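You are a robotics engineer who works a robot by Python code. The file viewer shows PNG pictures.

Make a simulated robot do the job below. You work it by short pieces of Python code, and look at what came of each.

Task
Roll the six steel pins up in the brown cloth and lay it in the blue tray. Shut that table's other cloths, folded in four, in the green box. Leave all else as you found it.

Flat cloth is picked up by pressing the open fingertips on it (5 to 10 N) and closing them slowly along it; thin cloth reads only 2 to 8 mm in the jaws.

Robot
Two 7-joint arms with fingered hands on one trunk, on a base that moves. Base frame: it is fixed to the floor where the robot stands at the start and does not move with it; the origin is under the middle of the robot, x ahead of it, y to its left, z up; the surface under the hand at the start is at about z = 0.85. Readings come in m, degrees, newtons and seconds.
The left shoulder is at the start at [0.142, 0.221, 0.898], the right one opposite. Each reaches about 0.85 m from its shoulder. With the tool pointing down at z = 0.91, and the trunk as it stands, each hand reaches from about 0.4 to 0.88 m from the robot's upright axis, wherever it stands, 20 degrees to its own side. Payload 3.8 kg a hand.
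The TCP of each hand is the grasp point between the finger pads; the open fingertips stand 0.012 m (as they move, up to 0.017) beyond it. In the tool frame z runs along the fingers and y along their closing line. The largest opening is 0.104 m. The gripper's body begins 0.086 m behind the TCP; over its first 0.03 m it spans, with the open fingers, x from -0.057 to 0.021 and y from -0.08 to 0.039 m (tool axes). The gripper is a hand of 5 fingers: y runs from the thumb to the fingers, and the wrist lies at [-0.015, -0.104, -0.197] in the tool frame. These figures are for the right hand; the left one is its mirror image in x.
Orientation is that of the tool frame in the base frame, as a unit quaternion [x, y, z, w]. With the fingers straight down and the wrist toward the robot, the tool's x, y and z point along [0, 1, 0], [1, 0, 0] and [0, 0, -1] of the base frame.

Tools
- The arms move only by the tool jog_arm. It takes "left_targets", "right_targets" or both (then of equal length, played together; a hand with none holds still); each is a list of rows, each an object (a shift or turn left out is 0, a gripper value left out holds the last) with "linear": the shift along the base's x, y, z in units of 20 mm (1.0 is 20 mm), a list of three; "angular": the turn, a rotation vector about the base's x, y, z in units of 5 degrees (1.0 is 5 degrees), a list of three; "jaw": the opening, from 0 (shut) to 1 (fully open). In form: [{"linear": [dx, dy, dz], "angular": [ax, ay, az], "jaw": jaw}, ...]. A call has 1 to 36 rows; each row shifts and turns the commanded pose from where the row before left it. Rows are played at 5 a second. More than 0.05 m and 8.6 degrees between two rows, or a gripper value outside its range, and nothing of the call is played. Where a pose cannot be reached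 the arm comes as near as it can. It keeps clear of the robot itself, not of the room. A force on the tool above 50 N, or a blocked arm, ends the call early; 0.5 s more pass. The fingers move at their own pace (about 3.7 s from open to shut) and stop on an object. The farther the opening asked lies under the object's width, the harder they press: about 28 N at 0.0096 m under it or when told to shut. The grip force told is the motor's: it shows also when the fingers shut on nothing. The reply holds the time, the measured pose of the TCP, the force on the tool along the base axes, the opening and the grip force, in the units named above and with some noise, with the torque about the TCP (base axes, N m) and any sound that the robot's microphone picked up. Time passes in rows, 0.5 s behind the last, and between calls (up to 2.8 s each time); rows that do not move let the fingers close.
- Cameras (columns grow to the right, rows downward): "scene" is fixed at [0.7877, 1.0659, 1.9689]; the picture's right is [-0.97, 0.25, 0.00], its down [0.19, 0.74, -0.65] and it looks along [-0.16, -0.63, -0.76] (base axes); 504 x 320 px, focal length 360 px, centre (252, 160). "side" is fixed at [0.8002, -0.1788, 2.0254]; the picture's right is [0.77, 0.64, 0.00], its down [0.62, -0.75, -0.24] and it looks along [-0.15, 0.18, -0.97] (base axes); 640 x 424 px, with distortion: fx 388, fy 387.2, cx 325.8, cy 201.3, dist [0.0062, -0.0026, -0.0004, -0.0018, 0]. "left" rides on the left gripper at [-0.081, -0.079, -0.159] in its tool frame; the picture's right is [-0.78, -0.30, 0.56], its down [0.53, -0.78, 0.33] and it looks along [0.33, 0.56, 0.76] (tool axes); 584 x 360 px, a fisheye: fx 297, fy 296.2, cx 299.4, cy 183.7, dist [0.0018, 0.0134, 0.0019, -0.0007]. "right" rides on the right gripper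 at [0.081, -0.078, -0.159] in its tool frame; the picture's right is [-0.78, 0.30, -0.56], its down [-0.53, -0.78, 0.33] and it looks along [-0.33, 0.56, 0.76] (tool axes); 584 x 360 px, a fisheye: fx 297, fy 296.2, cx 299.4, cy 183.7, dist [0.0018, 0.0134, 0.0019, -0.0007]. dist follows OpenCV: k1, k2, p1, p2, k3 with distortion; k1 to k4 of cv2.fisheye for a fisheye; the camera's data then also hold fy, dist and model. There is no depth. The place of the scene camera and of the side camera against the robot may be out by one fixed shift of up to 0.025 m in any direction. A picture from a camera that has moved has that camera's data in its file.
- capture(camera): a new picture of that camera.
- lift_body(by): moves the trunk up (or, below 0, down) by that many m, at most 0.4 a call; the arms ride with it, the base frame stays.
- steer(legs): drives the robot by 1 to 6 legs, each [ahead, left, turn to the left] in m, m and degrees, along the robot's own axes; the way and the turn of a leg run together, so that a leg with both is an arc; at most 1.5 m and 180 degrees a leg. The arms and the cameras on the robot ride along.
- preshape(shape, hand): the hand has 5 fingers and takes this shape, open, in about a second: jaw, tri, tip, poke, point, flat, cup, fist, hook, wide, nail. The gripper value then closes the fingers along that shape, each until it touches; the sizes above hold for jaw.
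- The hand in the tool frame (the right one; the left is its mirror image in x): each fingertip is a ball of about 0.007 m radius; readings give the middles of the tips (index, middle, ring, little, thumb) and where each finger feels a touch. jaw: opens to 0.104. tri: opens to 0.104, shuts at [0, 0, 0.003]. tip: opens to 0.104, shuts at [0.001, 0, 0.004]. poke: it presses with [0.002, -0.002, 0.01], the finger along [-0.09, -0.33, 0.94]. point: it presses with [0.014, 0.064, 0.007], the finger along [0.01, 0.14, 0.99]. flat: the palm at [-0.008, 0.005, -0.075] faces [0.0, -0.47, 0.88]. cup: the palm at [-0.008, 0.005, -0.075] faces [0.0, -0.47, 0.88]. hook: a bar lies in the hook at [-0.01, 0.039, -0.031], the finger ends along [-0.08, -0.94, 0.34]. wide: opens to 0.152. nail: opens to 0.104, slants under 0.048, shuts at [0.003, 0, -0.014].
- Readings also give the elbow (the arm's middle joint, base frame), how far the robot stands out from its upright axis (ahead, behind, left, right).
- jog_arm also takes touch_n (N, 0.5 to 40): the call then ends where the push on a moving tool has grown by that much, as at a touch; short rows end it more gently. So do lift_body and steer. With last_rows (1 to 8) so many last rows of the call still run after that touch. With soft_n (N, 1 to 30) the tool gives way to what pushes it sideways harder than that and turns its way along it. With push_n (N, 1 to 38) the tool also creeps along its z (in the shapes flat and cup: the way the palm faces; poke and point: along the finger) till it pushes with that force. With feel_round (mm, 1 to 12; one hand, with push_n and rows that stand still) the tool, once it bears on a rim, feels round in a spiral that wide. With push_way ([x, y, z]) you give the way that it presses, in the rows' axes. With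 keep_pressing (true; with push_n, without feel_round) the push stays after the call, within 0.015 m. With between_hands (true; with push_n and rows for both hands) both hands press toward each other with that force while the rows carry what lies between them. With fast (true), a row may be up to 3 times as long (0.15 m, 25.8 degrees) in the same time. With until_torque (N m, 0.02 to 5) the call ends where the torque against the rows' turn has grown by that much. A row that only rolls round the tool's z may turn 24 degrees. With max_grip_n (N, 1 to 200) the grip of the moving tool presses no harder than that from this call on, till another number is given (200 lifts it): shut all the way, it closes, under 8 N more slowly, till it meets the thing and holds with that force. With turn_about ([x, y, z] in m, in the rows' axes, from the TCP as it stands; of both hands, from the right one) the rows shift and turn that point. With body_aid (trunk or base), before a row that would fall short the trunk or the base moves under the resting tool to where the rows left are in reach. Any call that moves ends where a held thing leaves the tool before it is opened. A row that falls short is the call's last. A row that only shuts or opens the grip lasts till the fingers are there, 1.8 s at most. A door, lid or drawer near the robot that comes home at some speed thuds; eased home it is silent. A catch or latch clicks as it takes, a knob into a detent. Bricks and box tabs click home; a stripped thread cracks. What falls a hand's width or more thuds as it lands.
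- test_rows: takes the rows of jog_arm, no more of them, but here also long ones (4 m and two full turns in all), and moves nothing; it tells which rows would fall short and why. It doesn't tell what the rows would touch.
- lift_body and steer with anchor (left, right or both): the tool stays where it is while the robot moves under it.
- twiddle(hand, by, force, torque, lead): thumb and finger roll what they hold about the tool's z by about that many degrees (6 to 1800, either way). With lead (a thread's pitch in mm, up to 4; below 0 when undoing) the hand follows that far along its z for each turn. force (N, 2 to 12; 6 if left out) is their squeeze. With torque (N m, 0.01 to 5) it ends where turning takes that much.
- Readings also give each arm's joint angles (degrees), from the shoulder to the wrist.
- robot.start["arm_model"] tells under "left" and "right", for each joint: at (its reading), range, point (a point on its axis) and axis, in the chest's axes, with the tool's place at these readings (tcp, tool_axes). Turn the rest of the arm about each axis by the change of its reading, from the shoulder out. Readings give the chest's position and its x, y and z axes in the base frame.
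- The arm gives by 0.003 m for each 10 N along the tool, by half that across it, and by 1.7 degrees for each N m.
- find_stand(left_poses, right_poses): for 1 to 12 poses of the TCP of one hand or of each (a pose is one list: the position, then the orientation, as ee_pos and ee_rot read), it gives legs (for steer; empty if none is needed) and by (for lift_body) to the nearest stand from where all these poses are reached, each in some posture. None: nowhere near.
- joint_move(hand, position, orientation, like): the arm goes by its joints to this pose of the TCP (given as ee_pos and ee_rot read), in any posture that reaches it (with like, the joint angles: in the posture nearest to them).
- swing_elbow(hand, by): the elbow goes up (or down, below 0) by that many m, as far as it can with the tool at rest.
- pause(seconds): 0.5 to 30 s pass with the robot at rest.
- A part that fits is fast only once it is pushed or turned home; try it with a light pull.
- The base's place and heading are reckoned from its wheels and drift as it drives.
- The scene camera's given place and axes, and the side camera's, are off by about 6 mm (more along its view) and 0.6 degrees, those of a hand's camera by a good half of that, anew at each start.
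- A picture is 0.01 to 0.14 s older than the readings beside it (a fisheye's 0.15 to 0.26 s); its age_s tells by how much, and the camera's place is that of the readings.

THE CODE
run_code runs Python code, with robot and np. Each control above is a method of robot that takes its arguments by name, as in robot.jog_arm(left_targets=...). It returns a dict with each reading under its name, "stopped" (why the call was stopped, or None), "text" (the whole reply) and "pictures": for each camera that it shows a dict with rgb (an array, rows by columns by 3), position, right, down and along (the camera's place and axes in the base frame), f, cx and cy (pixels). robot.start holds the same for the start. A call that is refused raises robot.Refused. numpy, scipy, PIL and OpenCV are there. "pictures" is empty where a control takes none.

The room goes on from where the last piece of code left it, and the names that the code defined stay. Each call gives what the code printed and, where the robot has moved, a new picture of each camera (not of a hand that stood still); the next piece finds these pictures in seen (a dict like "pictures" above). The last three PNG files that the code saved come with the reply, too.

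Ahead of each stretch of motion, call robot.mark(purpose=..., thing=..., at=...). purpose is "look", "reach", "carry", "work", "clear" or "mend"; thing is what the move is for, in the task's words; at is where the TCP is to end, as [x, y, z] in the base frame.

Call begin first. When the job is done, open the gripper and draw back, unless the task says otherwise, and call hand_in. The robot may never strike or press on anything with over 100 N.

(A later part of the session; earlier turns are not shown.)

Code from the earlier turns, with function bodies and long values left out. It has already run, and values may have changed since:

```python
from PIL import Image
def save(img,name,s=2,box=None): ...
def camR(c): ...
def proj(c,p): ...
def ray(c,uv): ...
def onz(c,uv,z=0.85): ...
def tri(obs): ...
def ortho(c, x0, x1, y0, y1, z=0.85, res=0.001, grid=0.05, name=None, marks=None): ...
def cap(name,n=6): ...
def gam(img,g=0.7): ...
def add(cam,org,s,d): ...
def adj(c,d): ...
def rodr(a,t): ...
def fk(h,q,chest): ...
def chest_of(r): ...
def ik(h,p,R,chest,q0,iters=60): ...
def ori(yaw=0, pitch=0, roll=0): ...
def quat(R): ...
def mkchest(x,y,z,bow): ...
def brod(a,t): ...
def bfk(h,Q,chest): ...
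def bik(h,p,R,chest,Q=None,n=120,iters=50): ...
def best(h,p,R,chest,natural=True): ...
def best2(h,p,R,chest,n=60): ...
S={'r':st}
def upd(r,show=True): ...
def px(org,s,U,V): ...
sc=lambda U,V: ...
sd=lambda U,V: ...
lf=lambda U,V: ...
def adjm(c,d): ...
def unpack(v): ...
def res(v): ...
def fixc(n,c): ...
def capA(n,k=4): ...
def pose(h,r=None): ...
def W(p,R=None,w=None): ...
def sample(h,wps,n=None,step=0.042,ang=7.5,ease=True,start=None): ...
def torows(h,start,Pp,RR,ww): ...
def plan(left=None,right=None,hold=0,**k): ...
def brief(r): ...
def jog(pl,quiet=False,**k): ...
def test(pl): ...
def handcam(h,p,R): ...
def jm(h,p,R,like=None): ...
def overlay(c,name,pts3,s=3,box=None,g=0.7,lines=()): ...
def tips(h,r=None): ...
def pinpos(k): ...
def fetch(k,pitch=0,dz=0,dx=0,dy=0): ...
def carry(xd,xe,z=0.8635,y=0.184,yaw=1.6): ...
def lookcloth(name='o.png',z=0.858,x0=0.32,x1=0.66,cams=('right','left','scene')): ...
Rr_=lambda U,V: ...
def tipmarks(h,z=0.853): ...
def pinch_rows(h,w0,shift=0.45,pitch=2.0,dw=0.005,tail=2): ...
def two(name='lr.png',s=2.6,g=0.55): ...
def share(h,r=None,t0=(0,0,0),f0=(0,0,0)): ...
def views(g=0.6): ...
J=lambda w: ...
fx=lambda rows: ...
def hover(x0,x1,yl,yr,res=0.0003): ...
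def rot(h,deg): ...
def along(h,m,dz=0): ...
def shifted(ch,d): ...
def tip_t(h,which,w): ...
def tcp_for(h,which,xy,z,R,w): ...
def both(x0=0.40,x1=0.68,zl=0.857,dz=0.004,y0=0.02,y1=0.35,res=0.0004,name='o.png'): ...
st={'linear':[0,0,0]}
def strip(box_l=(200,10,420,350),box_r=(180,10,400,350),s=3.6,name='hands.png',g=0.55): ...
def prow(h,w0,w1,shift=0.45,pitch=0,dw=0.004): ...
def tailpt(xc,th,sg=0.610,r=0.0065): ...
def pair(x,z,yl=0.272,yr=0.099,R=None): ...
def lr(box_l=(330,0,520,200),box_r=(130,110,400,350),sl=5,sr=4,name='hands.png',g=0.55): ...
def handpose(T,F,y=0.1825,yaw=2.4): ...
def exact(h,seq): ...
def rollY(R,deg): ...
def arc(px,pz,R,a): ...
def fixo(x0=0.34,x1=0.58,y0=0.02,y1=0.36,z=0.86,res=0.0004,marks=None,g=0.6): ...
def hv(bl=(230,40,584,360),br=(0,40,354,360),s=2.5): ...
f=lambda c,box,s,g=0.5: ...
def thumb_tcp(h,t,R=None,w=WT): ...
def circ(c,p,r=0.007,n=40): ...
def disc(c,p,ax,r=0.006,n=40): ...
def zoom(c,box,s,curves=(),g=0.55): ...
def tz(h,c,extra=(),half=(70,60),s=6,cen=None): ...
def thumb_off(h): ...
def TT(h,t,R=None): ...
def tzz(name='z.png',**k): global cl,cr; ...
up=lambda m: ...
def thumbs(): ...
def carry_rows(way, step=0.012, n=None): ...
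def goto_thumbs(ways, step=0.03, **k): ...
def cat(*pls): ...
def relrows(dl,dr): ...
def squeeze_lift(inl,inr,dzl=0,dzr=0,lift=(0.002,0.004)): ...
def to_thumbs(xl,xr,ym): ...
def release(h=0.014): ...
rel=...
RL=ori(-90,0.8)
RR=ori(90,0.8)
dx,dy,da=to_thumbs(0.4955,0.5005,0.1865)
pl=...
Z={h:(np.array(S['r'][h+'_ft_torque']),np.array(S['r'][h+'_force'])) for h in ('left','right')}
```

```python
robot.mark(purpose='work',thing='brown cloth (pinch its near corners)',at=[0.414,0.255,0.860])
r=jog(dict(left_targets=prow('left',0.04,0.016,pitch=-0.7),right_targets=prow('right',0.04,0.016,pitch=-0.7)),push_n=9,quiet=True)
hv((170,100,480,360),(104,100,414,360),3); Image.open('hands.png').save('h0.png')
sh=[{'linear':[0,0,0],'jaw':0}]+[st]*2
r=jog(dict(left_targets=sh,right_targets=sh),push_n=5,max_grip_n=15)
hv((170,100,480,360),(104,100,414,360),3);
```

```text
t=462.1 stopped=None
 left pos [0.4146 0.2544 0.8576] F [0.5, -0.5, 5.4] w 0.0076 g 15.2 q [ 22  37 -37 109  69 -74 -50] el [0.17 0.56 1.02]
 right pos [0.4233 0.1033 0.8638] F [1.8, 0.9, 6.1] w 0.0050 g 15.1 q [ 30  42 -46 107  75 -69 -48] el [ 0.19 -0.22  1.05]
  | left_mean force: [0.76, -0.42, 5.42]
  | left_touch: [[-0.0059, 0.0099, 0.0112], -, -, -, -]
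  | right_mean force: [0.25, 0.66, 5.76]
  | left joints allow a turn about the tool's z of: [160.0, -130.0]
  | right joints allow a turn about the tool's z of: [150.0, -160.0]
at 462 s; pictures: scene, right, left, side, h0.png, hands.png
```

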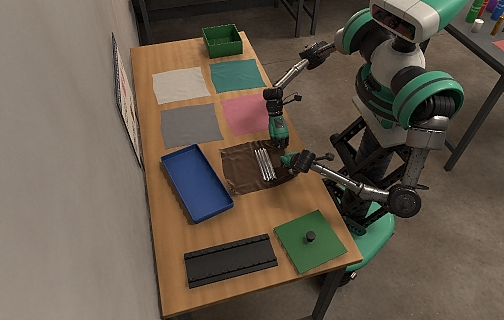

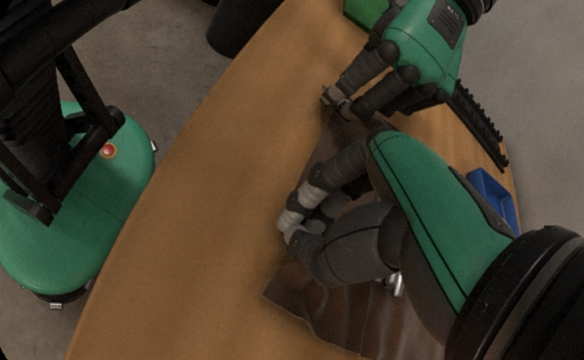

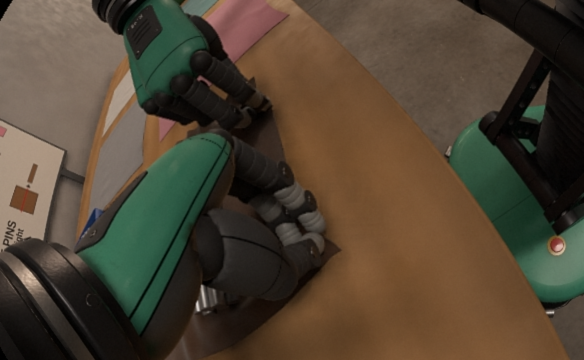

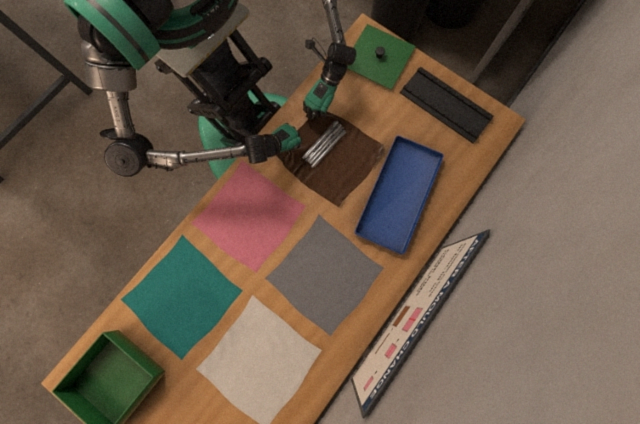

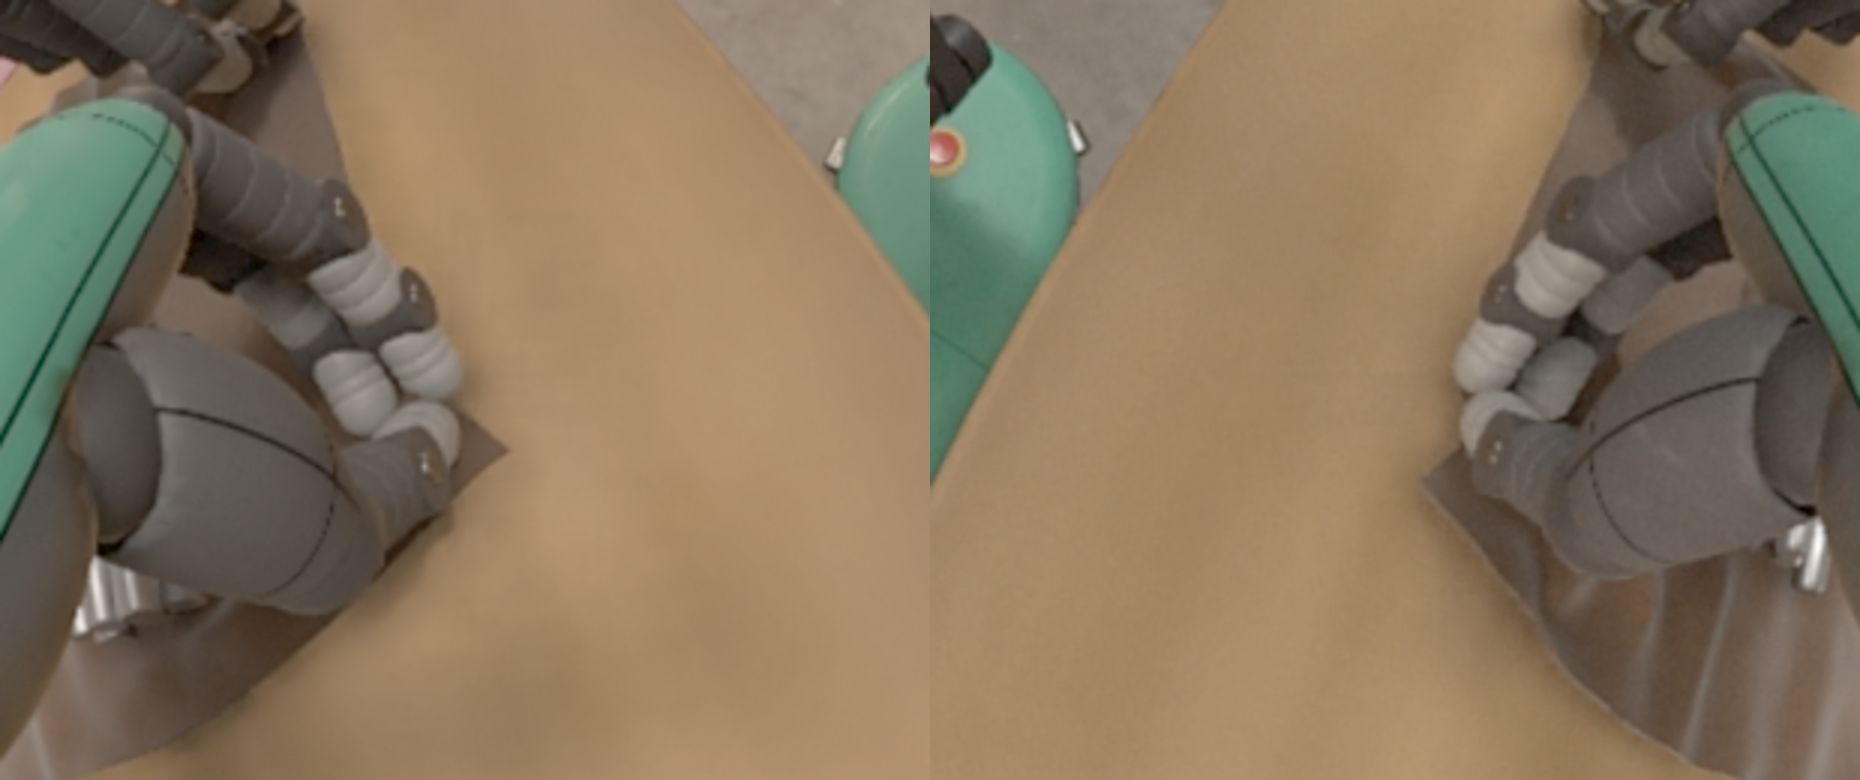

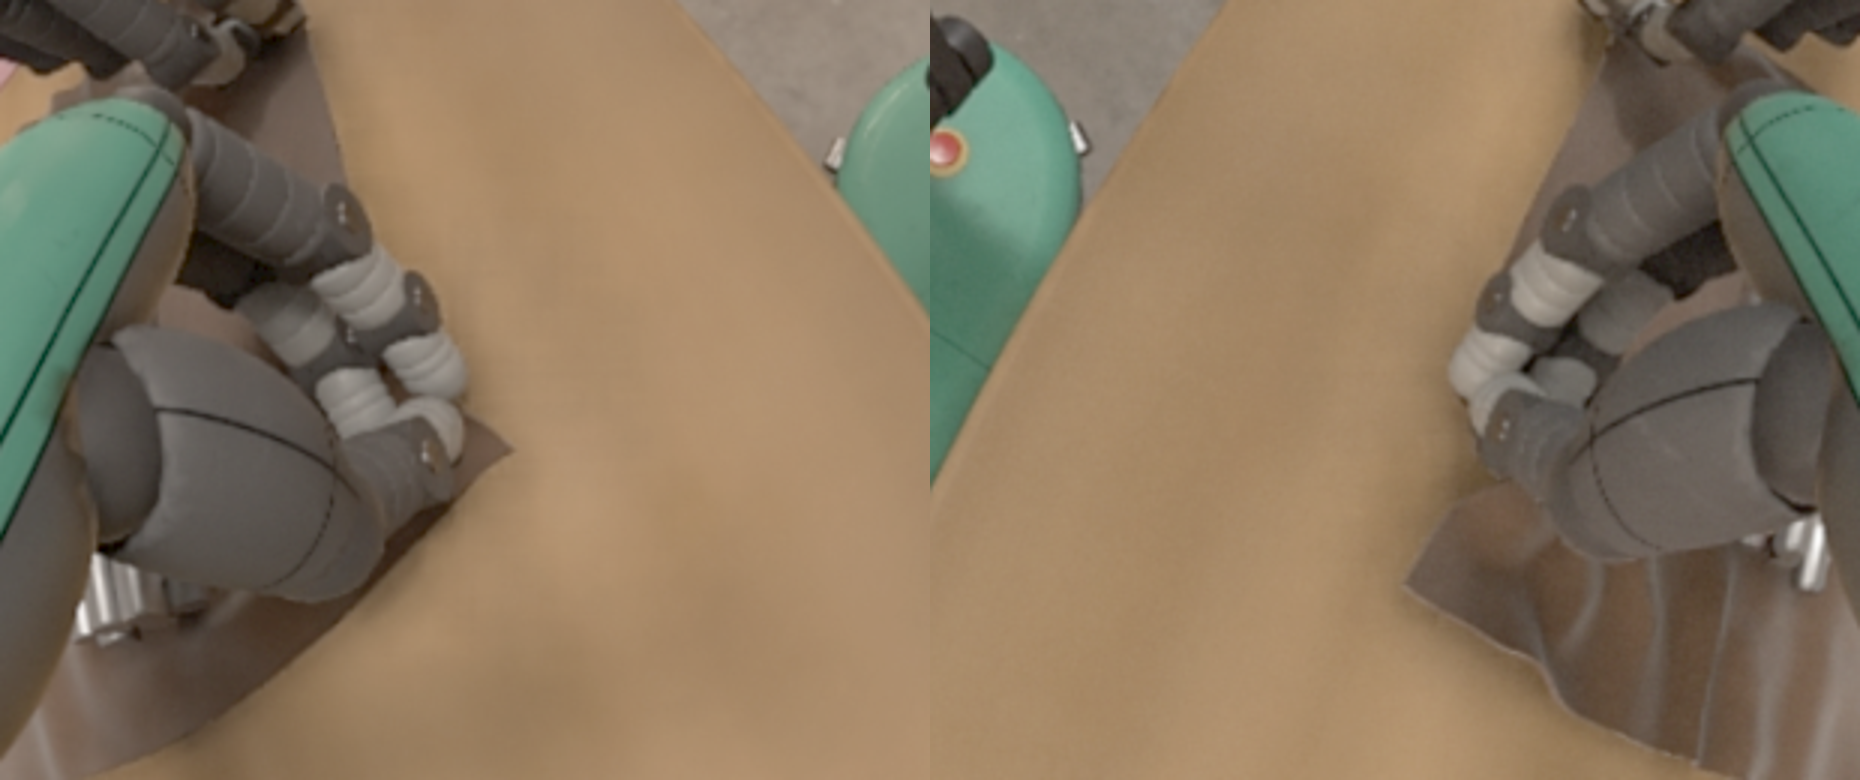

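```python
d=[[0,0,0.004],[0.001,0,0.005],[0.001,0,0.005]]
r=jog(relrows(d,d))
hv((170,100,480,360),(104,100,414,360),3);
```

```text
t=463.3 stopped=None
 left pos [0.4158 0.2555 0.8697] F [0.1, 0.0, 0.1] w 0.0053 g 15.6 q [ 23  37 -37 110  70 -76 -49] el [0.17 0.56 1.03]
 right pos [0.425  0.1016 0.8748] F [0.3, 0.4, -0.1] w 0.0019 g 15.3 q [ 31  42 -46 108  76 -70 -47] el [ 0.19 -0.22  1.05]
  | left joints allow a turn about the tool's z of: [160.0, -150.0]
  | right joints allow a turn about the tool's z of: [150.0, -160.0]
at 463 s; pictures: scene, right, left, side, hands.png
```

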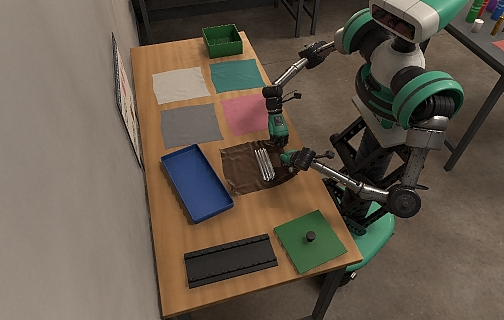

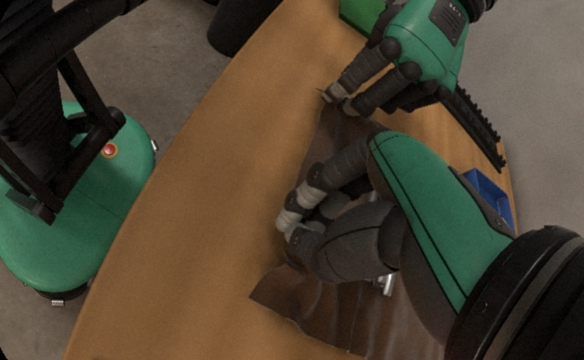

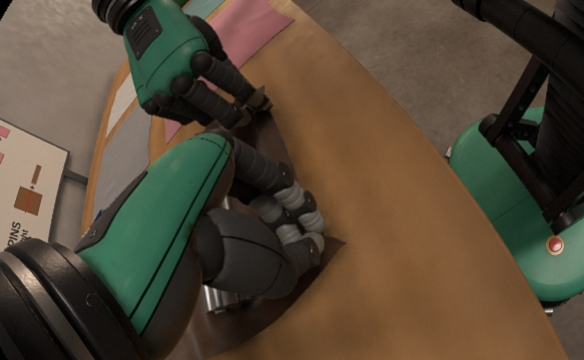

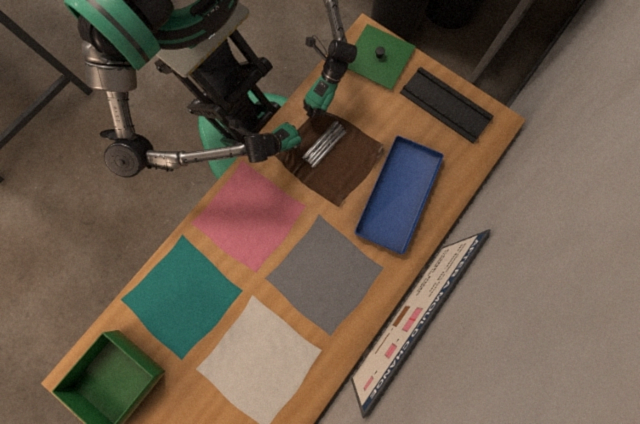

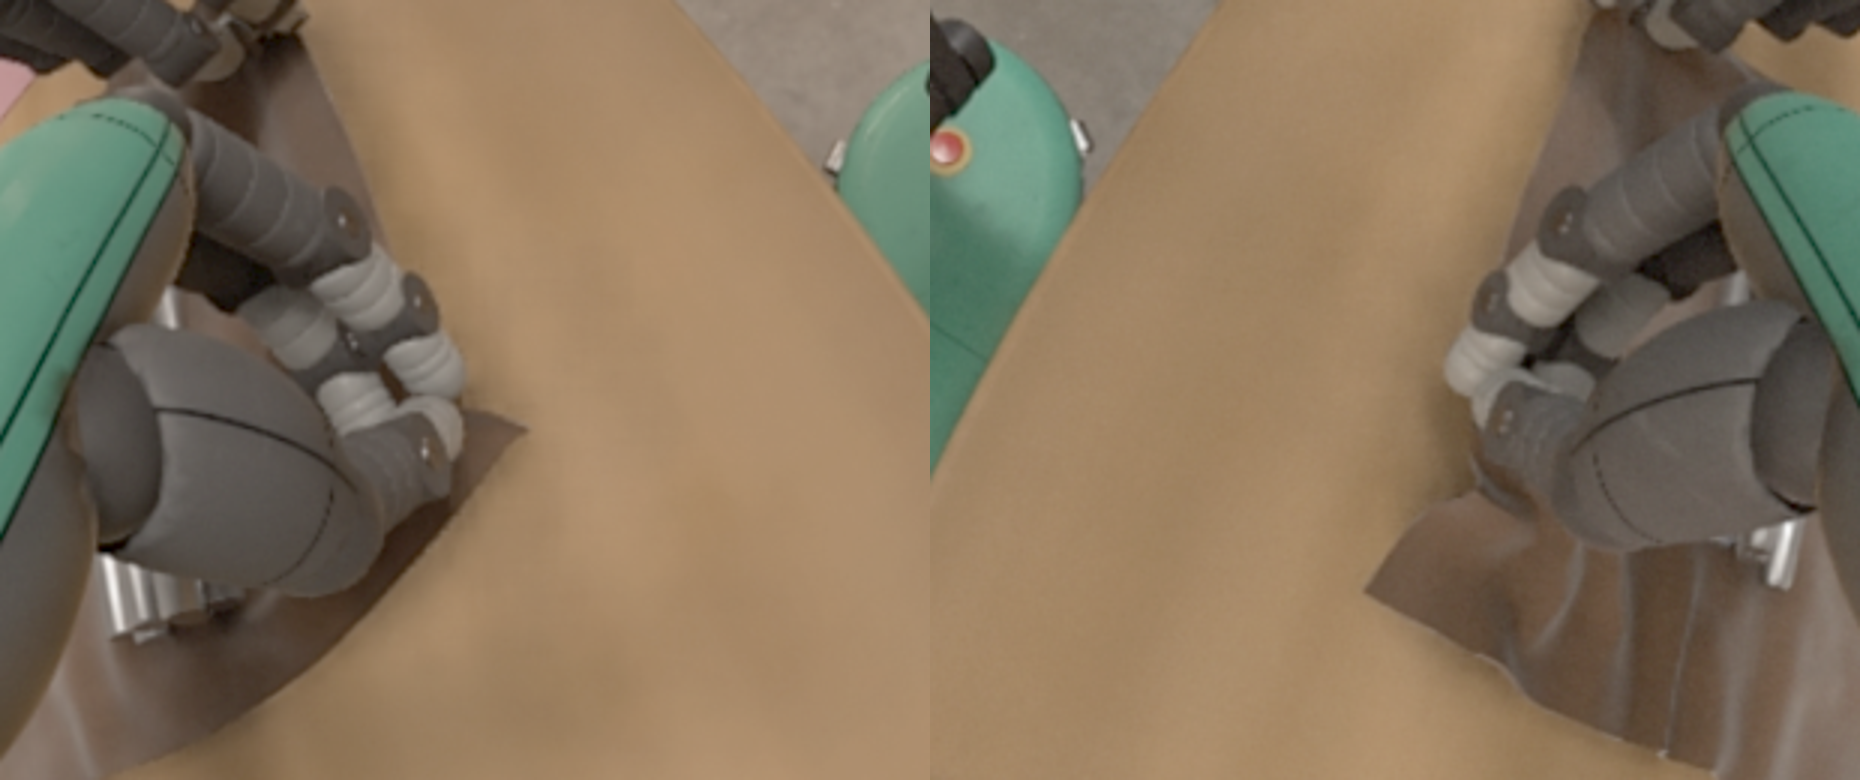

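```python
robot.mark(purpose='mend',thing='brown cloth (pinch the right near corner again)',at=[0.432,0.091,0.8665])
r=jog(plan(right=[W([0.432,0.091,0.880],RR,0.04)],n=5,hold=2))
cr=capA('right',4); print(tips('right')[[0,1,4]])
Image.fromarray(gam(ortho(cr,0.39,0.52,0.02,0.20,z=0.855,res=0.00025,grid=0.02,marks=tipmarks('right')))).save('o.png'); hv((170,100,480,360),(104,100,414,360),3);
```

```text
t=464.9 stopped=None
 left pos [0.4158 0.2555 0.8695] F [0.2, 0.2, 0.1] w 0.0051 g 14.9 q [ 23  37 -37 110  70 -76 -49] el [0.17 0.56 1.03]
 right pos [0.4323 0.0913 0.8796] F [0.1, 0.0, 0.1] w 0.0381 g 0.1 q [ 32  43 -44 107  79 -71 -50] el [ 0.2  -0.23  1.06]
  | left_mean force: [0.21, 0.1, 0.08]
  | right_mean force: [0.08, 0.01, 0.22]
  | right joints allow a turn about the tool's z of: [150.0, -150.0]
[[0.4233 0.1181 0.8744]
 [0.4409 0.1183 0.8766]
 [0.4325 0.0633 0.8765]]
at 465 s; pictures: scene, right, side, o.png, hands.png
```

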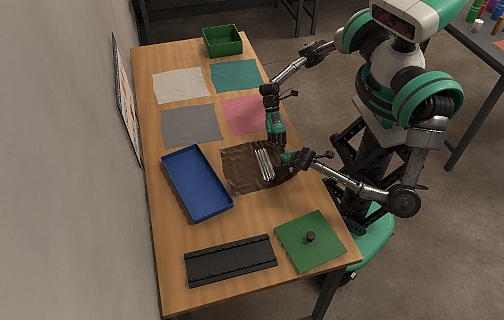

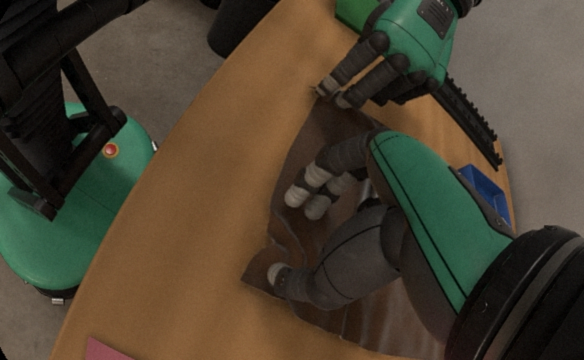

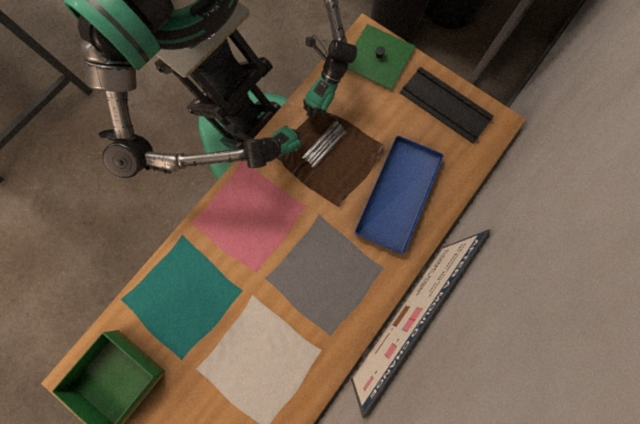

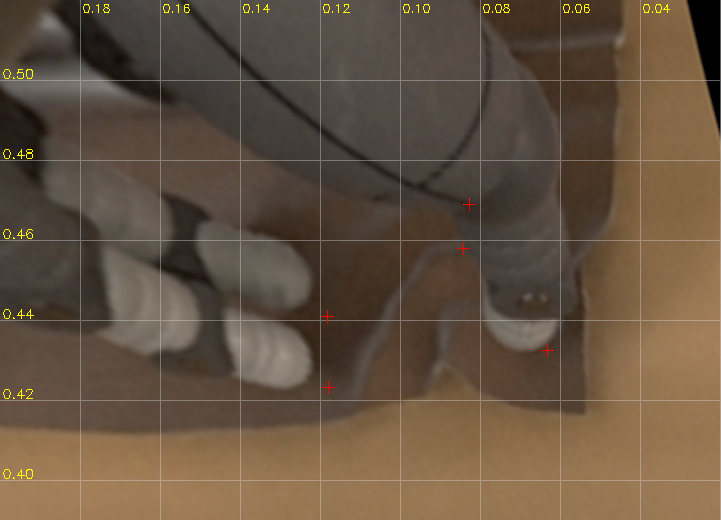

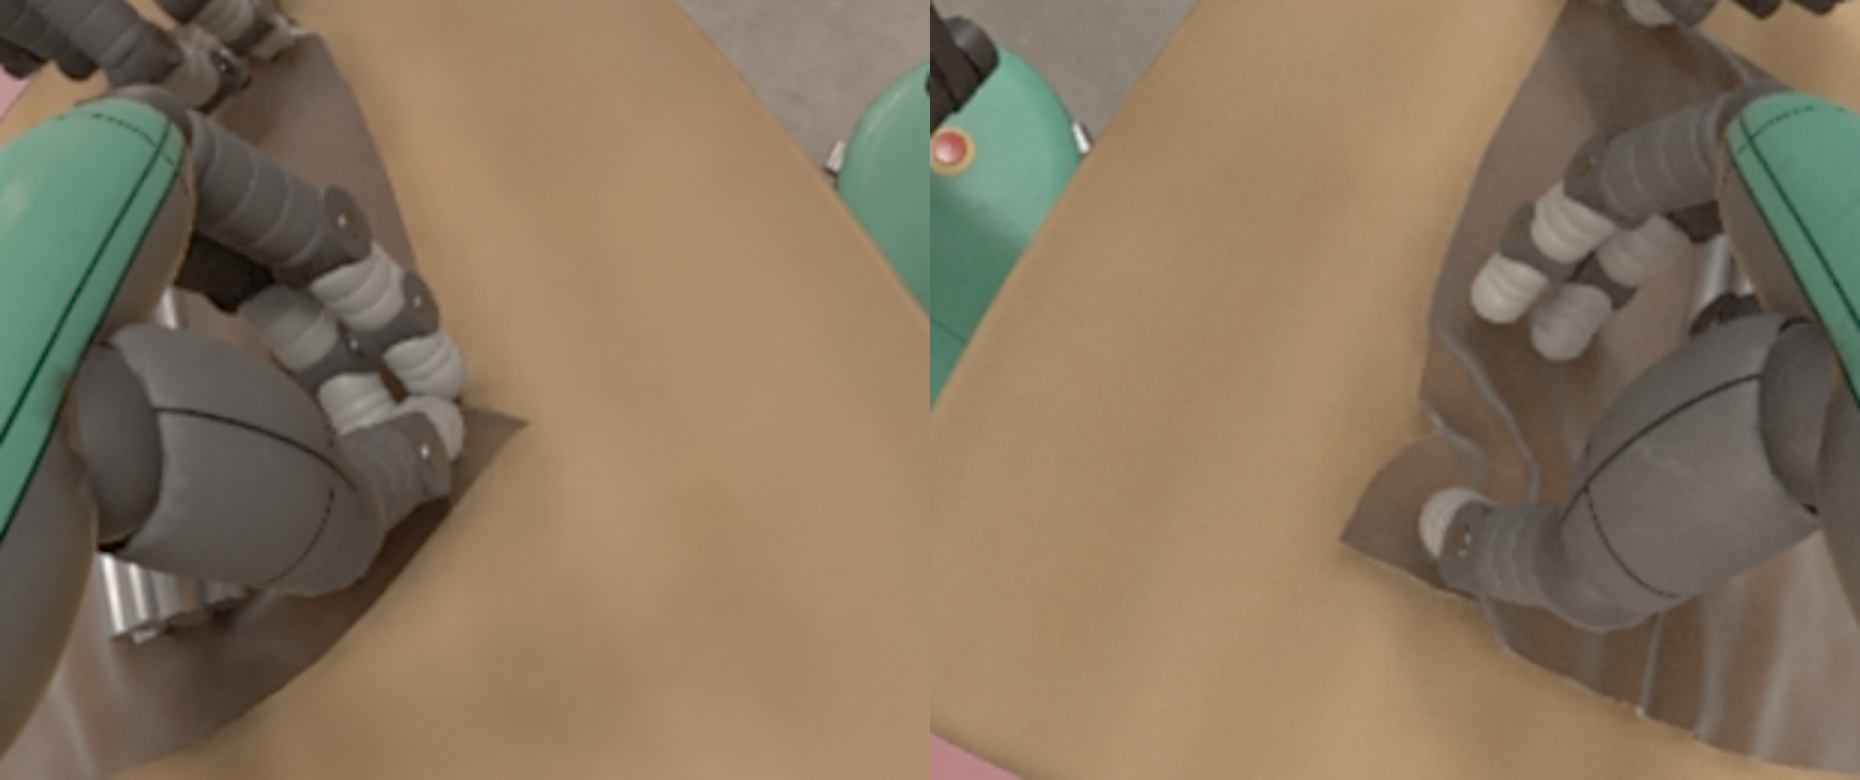

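```python
Z['right']=(np.array(S['r']['right_ft_torque']),np.array(S['r']['right_force']))
r=jog(plan(right=[W([0.4335,0.0915,0.8668])],step=0.008),quiet=True)
r=jog(dict(right_targets=[st]*3),push_n=9,quiet=True)
print(r['right_force'],np.array(r['right_ft_torque'])-Z['right'][0],tips('right')[[0,1,4]])
r=jog(dict(right_targets=prow('right',0.04,0.016,pitch=-0.7)),push_n=9,quiet=True)
hv((170,100,480,360),(104,100,414,360),3); Image.open('hands.png').save('h0.png')
r=jog(dict(right_targets=sh),push_n=5,max_grip_n=15)
hv((170,100,480,360),(104,100,414,360),3);
```

```text
[-0.4, -1.1, 8.1] [-0.27  0.07  0.01] [[0.4257 0.1197 0.8616]
 [0.4426 0.1192 0.8623]
 [0.4329 0.0632 0.8619]]
t=470.1 stopped=None
 left pos [0.4157 0.2555 0.8696] F [0.2, -0.9, 0.0] w 0.0051 g 15.5 q [ 23  37 -37 110  70 -76 -49] el [0.17 0.56 1.03]
 right pos [0.4336 0.1043 0.8637] F [0.7, 2.0, 5.3] w 0.0065 g 15.0 q [ 31  41 -46 105  76 -70 -50] el [ 0.2  -0.22  1.05]
  | left_mean force: [0.23, -0.74, -0.07]
  | right_mean force: [0.46, 1.64, 4.88]
  | right joints allow a turn about the tool's z of: [160.0, -150.0]
at 470 s; pictures: scene, right, side, h0.png, hands.png
```

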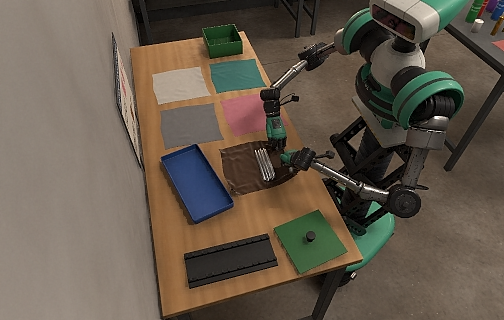

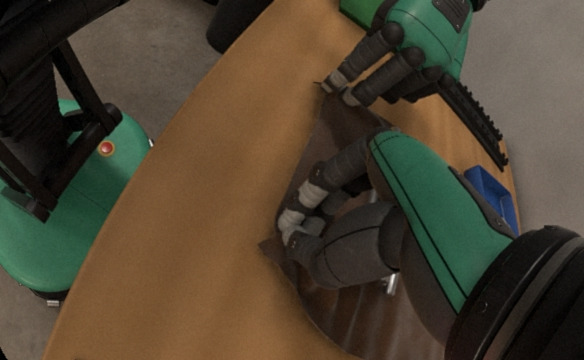

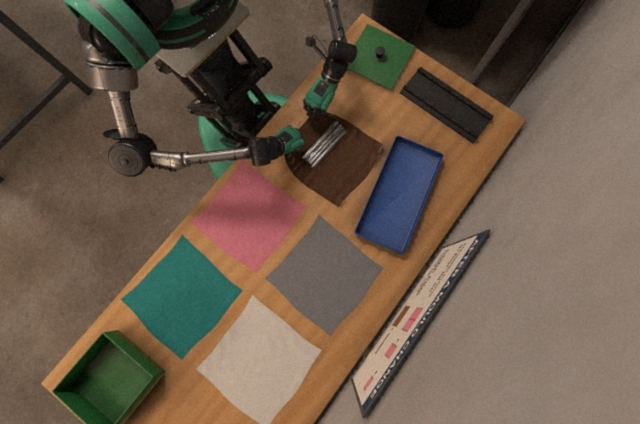

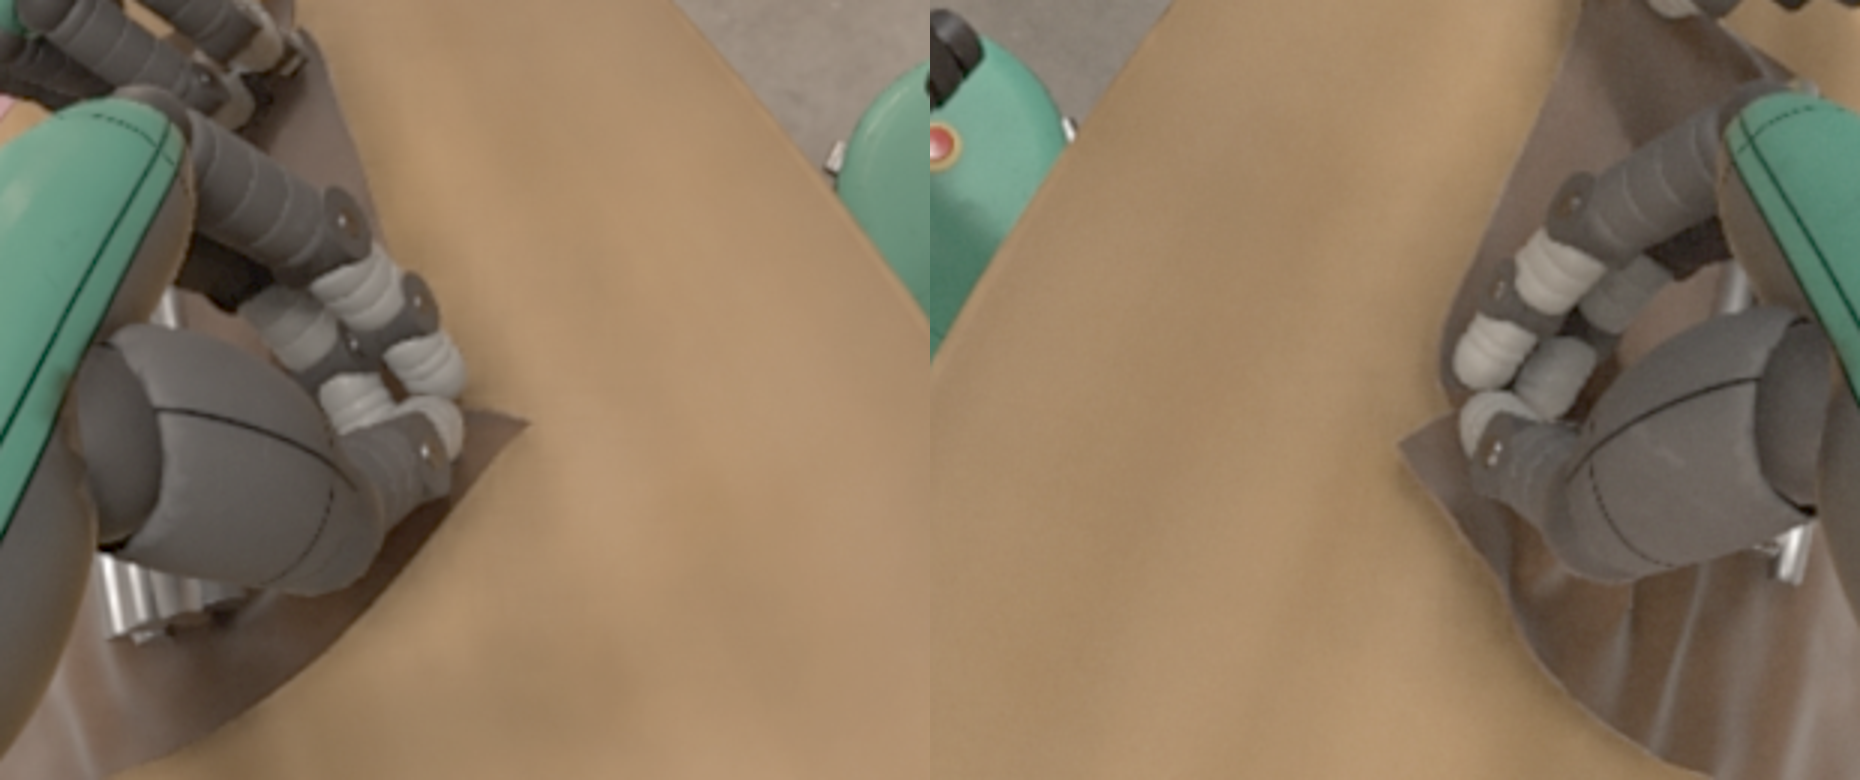

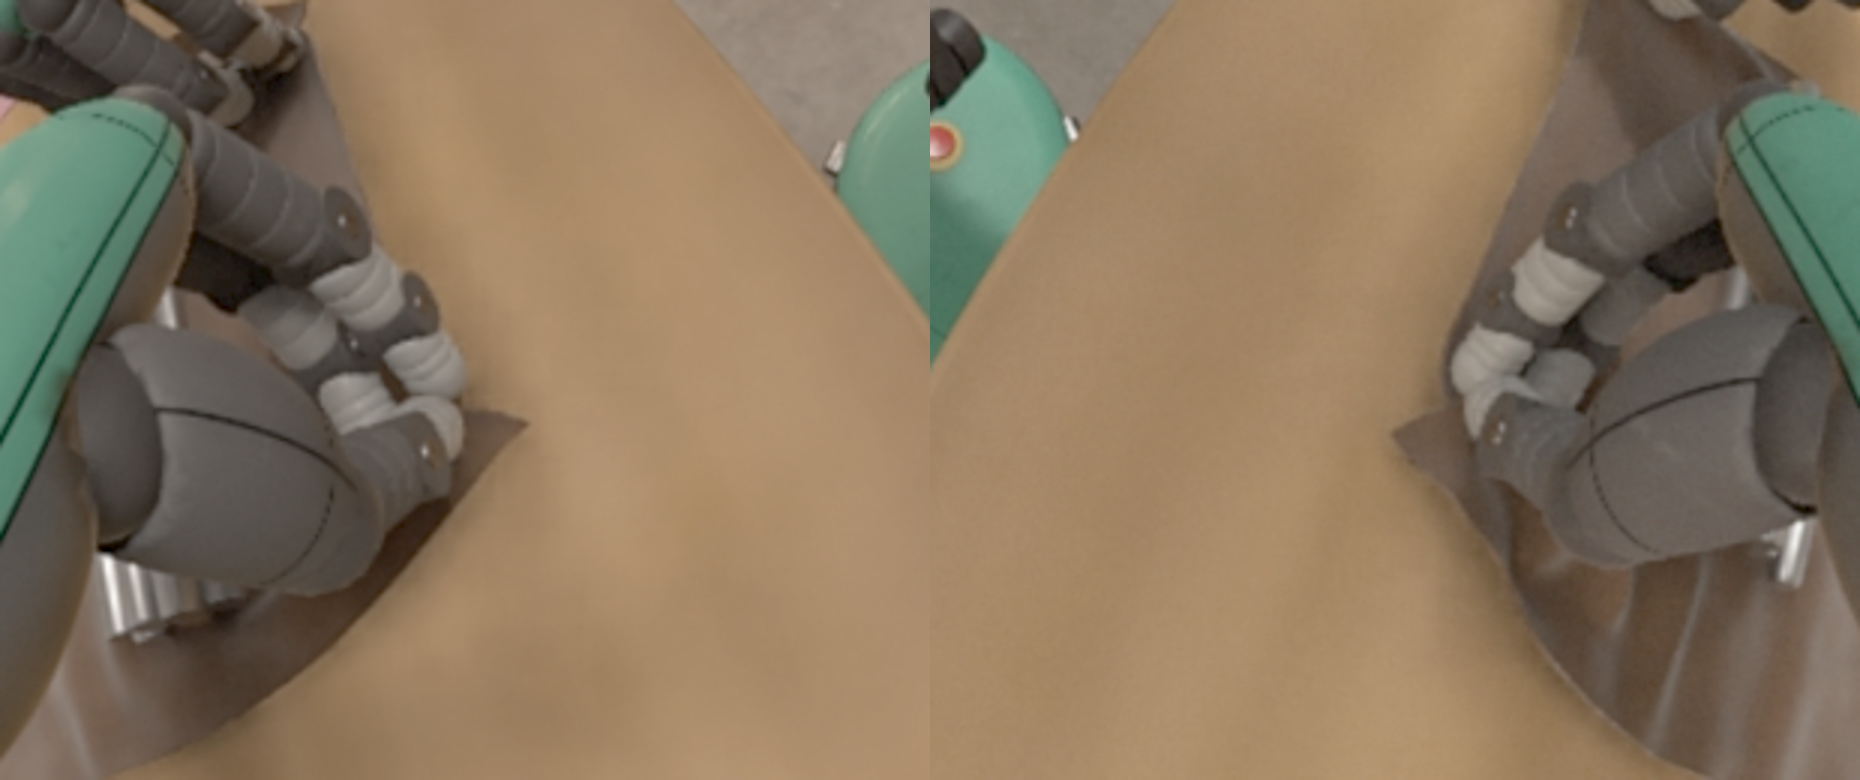

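```python
RL0=pose('left')[1]; RR0=pose('right')[1]
def leanY(R,deg): return rodr([0,1,0],np.radians(deg))@R
def anchor_tcp(R0,th,ax,az,y):
    # anchor: under the middle fingertip, 9 mm ahead of and 10 mm under the TCP when upright
    off=rodr([0,1,0],np.radians(th))@np.array([0.011,0,-0.009])
    return np.array([ax-off[0],y,az-off[2]])
pathL=[(0.432,0.873,5),(0.452,0.890,15),(0.480,0.899,30),(0.504,0.893,45),(0.515,0.881,55)]
pathR=[(0.449,0.873,5),(0.466,0.886,15),(0.488,0.893,30),(0.505,0.889,45),(0.513,0.883,55)]
def flap(maxlean=55,upto=5):
    L=[W(anchor_tcp(RL0,t*maxlean/55,x,z,0.2545),leanY(RL0,t*maxlean/55)) for x,z,t in pathL[:upto]]
    R_=[W(anchor_tcp(RR0,t*maxlean/55,x,z,0.1045),leanY(RR0,t*maxlean/55)) for x,z,t in pathR[:upto]]
    return plan(left=L,right=R_,step=0.012,ang=6)
for ml in (45,55,65):
    p_=flap(ml); print(ml,len(p_['left_targets'])); test(p_)
```

```text
45 12
left hand would fall short: row 11, 12 (row 11: the arm is stretched; short by 0.003 m and 1.0 degrees; the last pose is in reach with the trunk moved by -0.15 m; with body_aid the robot looks for a place from which the rows are in reach)
left fingertips at the last pose, as now bent (base frame): [[0.506, 0.245, 0.898], [0.52, 0.25, 0.887], [0.577, 0.259, 0.923], [0.589, 0.259, 0.918], [0.512, 0.257, 0.896]]
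right fingertips at the last pose, as now bent (base frame): [[0.504, 0.109, 0.899], [0.516, 0.11, 0.887], [0.575, 0.099, 0.923], [0.587, 0.098, 0.918], [0.511, 0.101, 0.897]]
55 13
left hand would fall short: row 11, 12, 13 (row 11: the arm is stretched; short by 0.007 m and 4.0 degrees; the last pose is in reach with the trunk moved by -0.2 m; with body_aid the robot looks for a place from which the rows are in reach)
right hand would fall short: row 11, 12, 13 (row 11: the arm is stretched; short by 0.007 m and 5.0 degrees; the last pose is in reach with the trunk moved by -0.15 m; with body_aid the robot looks for a place from which the rows are in reach)
left fingertips at the last pose, as now bent (base frame): [[0.509, 0.245, 0.9], [0.521, 0.25, 0.886], [0.584, 0.259, 0.912], [0.595, 0.259, 0.905], [0.515, 0.257, 0.896]]
right fingertips at the last pose, as now bent (base frame): [[0.508, 0.109, 0.9], [0.517, 0.11, 0.886], [0.581, 0.099, 0.911], [0.592, 0.098, 0.904], [0.513, 0.101, 0.897]]
65 14
left hand would fall short: row 11, 12, 13, 14 (row 11: the arm is stretched; short by 0.011 m and 6.0 degrees; the last pose is in reach with the trunk moved by -0.2 m; with body_aid the robot looks for a place from which the rows are in reach)
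right hand would fall short: row 11, 12, 13 (row 11: the arm is stretched; short by 0.007 m and 5.0 degrees; the last pose is in reach with the trunk moved by -0.2 m; with body_aid the robot looks for a place from which the rows are in reach)
left fingertips at the last pose, as now bent (base frame): [[0.513, 0.245, 0.901], [0.522, 0.25, 0.885], [0.588, 0.259, 0.9], [0.598, 0.259, 0.891], [0.517, 0.257, 0.896]]
right fingertips at the last pose, as now bent (base frame): [[0.511, 0.109, 0.901], [0.518, 0.11, 0.885], [0.585, 0.099, 0.899], [0.595, 0.098, 0.89], [0.516, 0.101, 0.897]]
at 470 s; pictures: scene, side
```

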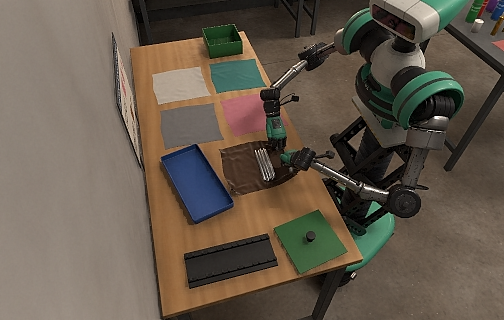

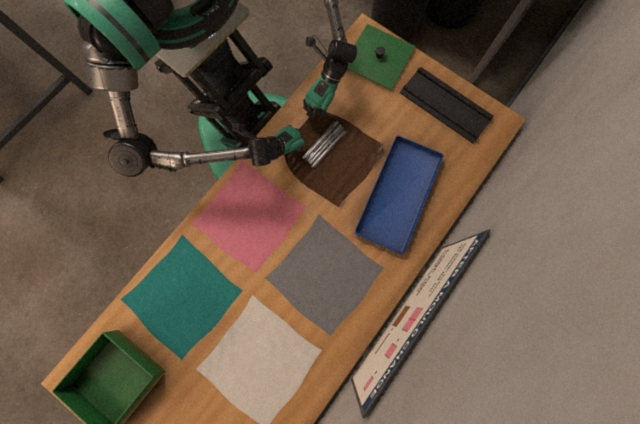

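```python
robot.mark(purpose='work',thing='brown cloth (lay its near edge over the pins)',at=[0.513,0.2545,0.895])
pl=plan(left=[W(anchor_tcp(RL0,8,0.438,0.876,0.2545),leanY(RL0,8))],right=[W(anchor_tcp(RR0,8,0.452,0.875,0.1050),leanY(RR0,8))],step=0.008,ang=4)
r=jog(pl)
r=robot.steer(legs=[[0.05,0,0]],anchor='both'); S['r']=r; brief(r); print([l for l in r['text'].split('\n') if l.startswith(('robot x','stands','chest','trunk'))])
hv((170,100,480,360),(104,100,414,360),3);
```

```text
t=471.6 stopped=None
 left pos [0.4287 0.2537 0.8871] F [0.2, 0.0, 0.3] w 0.0050 g 14.5 q [ 29  33 -37 102  75 -84 -47] el [0.2  0.55 1.03]
 right pos [0.4418 0.1038 0.883 ] F [0.3, 0.3, -0.2] w 0.0025 g 15.3 q [ 37  37 -46  98  82 -78 -48] el [ 0.22 -0.2   1.06]
  | left joints allow a turn about the tool's z of: [140.0, -140.0]
  | right joints allow a turn about the tool's z of: [120.0, -140.0]
t=473.6 stopped=None
 left pos [0.4273 0.2538 0.8867] F [0.5, 0.0, 0.5] w 0.0050 g 14.9 q [ 22  38 -36 113  74 -81 -43] el [0.22 0.57 1.03]
 right pos [0.4408 0.1032 0.8828] F [0.2, 0.2, 0.2] w 0.0025 g 15.1 q [ 30  43 -45 110  80 -75 -43] el [ 0.24 -0.22  1.05]
['trunk travel left (down, up): [-0.32, 0.136]', 'robot x, y, heading: [0.0931, 0.1791, -0.3]', 'stands out: [0.44, 0.39, 0.46, 0.48]', 'chest position: [0.0779, 0.1811, 1.2491]', 'chest axes: [[0.9987, -0.0032, -0.0511], [0.0032, 1.0, 0.0], [0.0511, -0.0002, 0.9987]]']
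at 474 s; pictures: scene, right, left, side, hands.png
```

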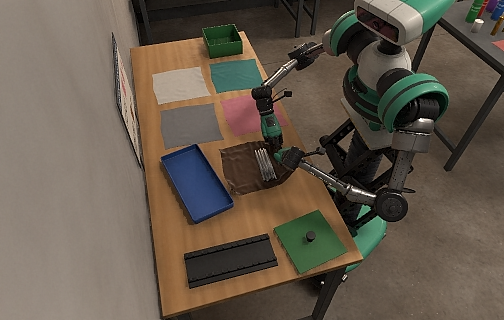

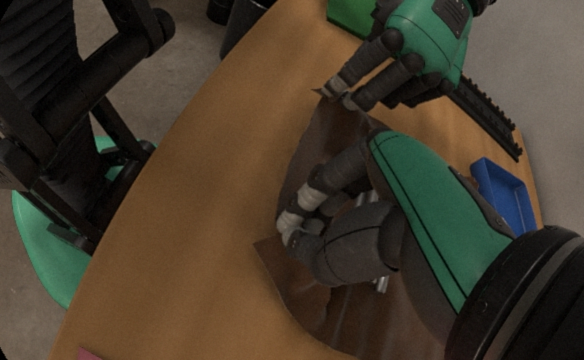

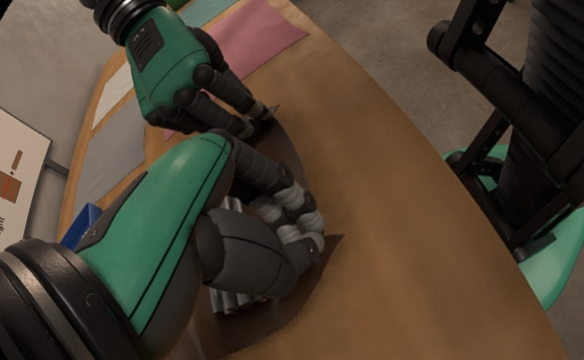

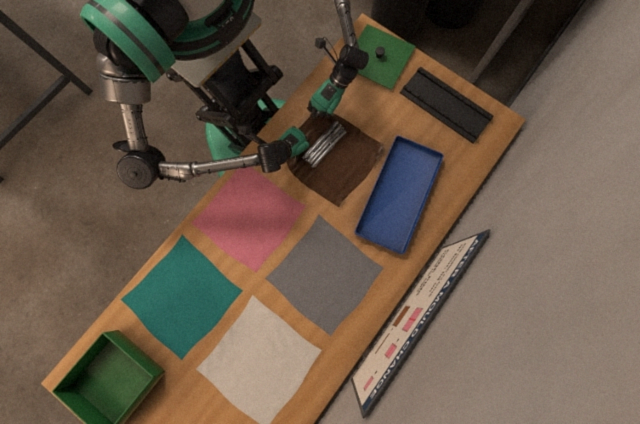

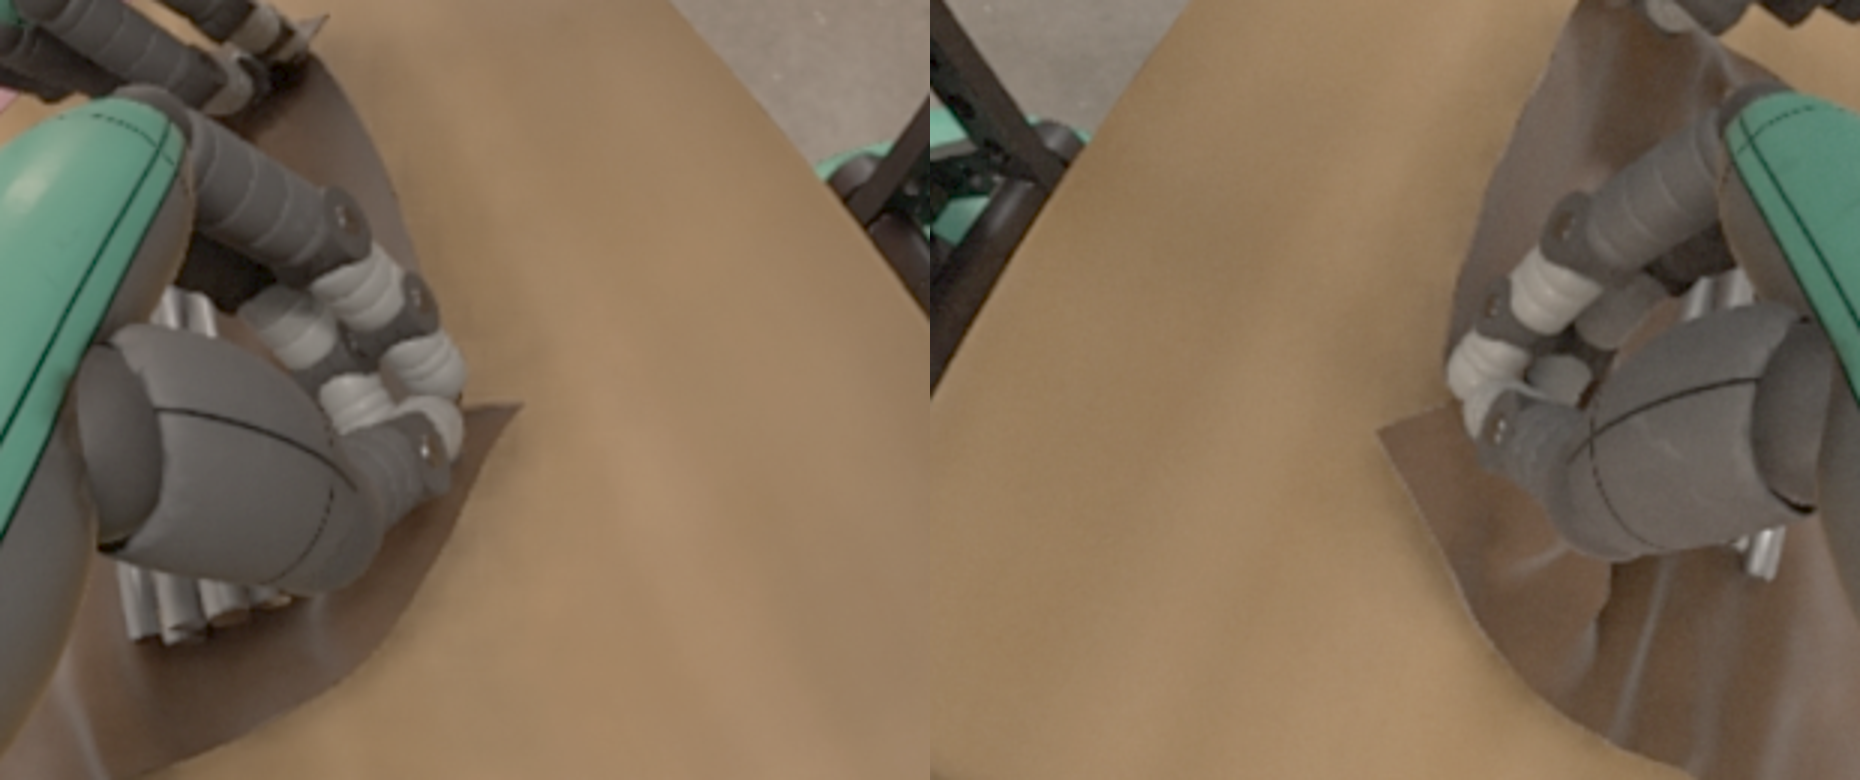

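```python
def flap(maxlean=55,a=1,b=5):
    L=[W(anchor_tcp(RL0,t*maxlean/55,x,z,0.2545),leanY(RL0,t*maxlean/55)) for x,z,t in pathL[a:b]]
    R_=[W(anchor_tcp(RR0,t*maxlean/55,x,z,0.1045),leanY(RR0,t*maxlean/55)) for x,z,t in pathR[a:b]]
    return plan(left=L,right=R_,step=0.012,ang=6)
for ml in (50,55,62):
    p_=flap(ml); print(ml,len(p_['left_targets'])); print(robot.test_rows(**p_)['text'].split('left fingertips')[0])
```

```text
50 10
every row is in reach

55 11
every row is in reach

62 11
left hand would fall short: row 10, 11 (row 10: joint 6 at its end (1 is at the shoulder); short by 0.005 m and 2.0 degrees; the last pose is in reach with the trunk moved by -0.1 m; with body_aid the robot looks for a place from which the rows are in reach)
right hand would fall short: row 10 (row 10: the arm is stretched; short by 0.003 m and 3.0 degrees; the last pose is in reach with the trunk moved by -0.1 m; with body_aid the robot looks for a place from which the rows are in reach)
at 474 s; pictures: scene, side
```

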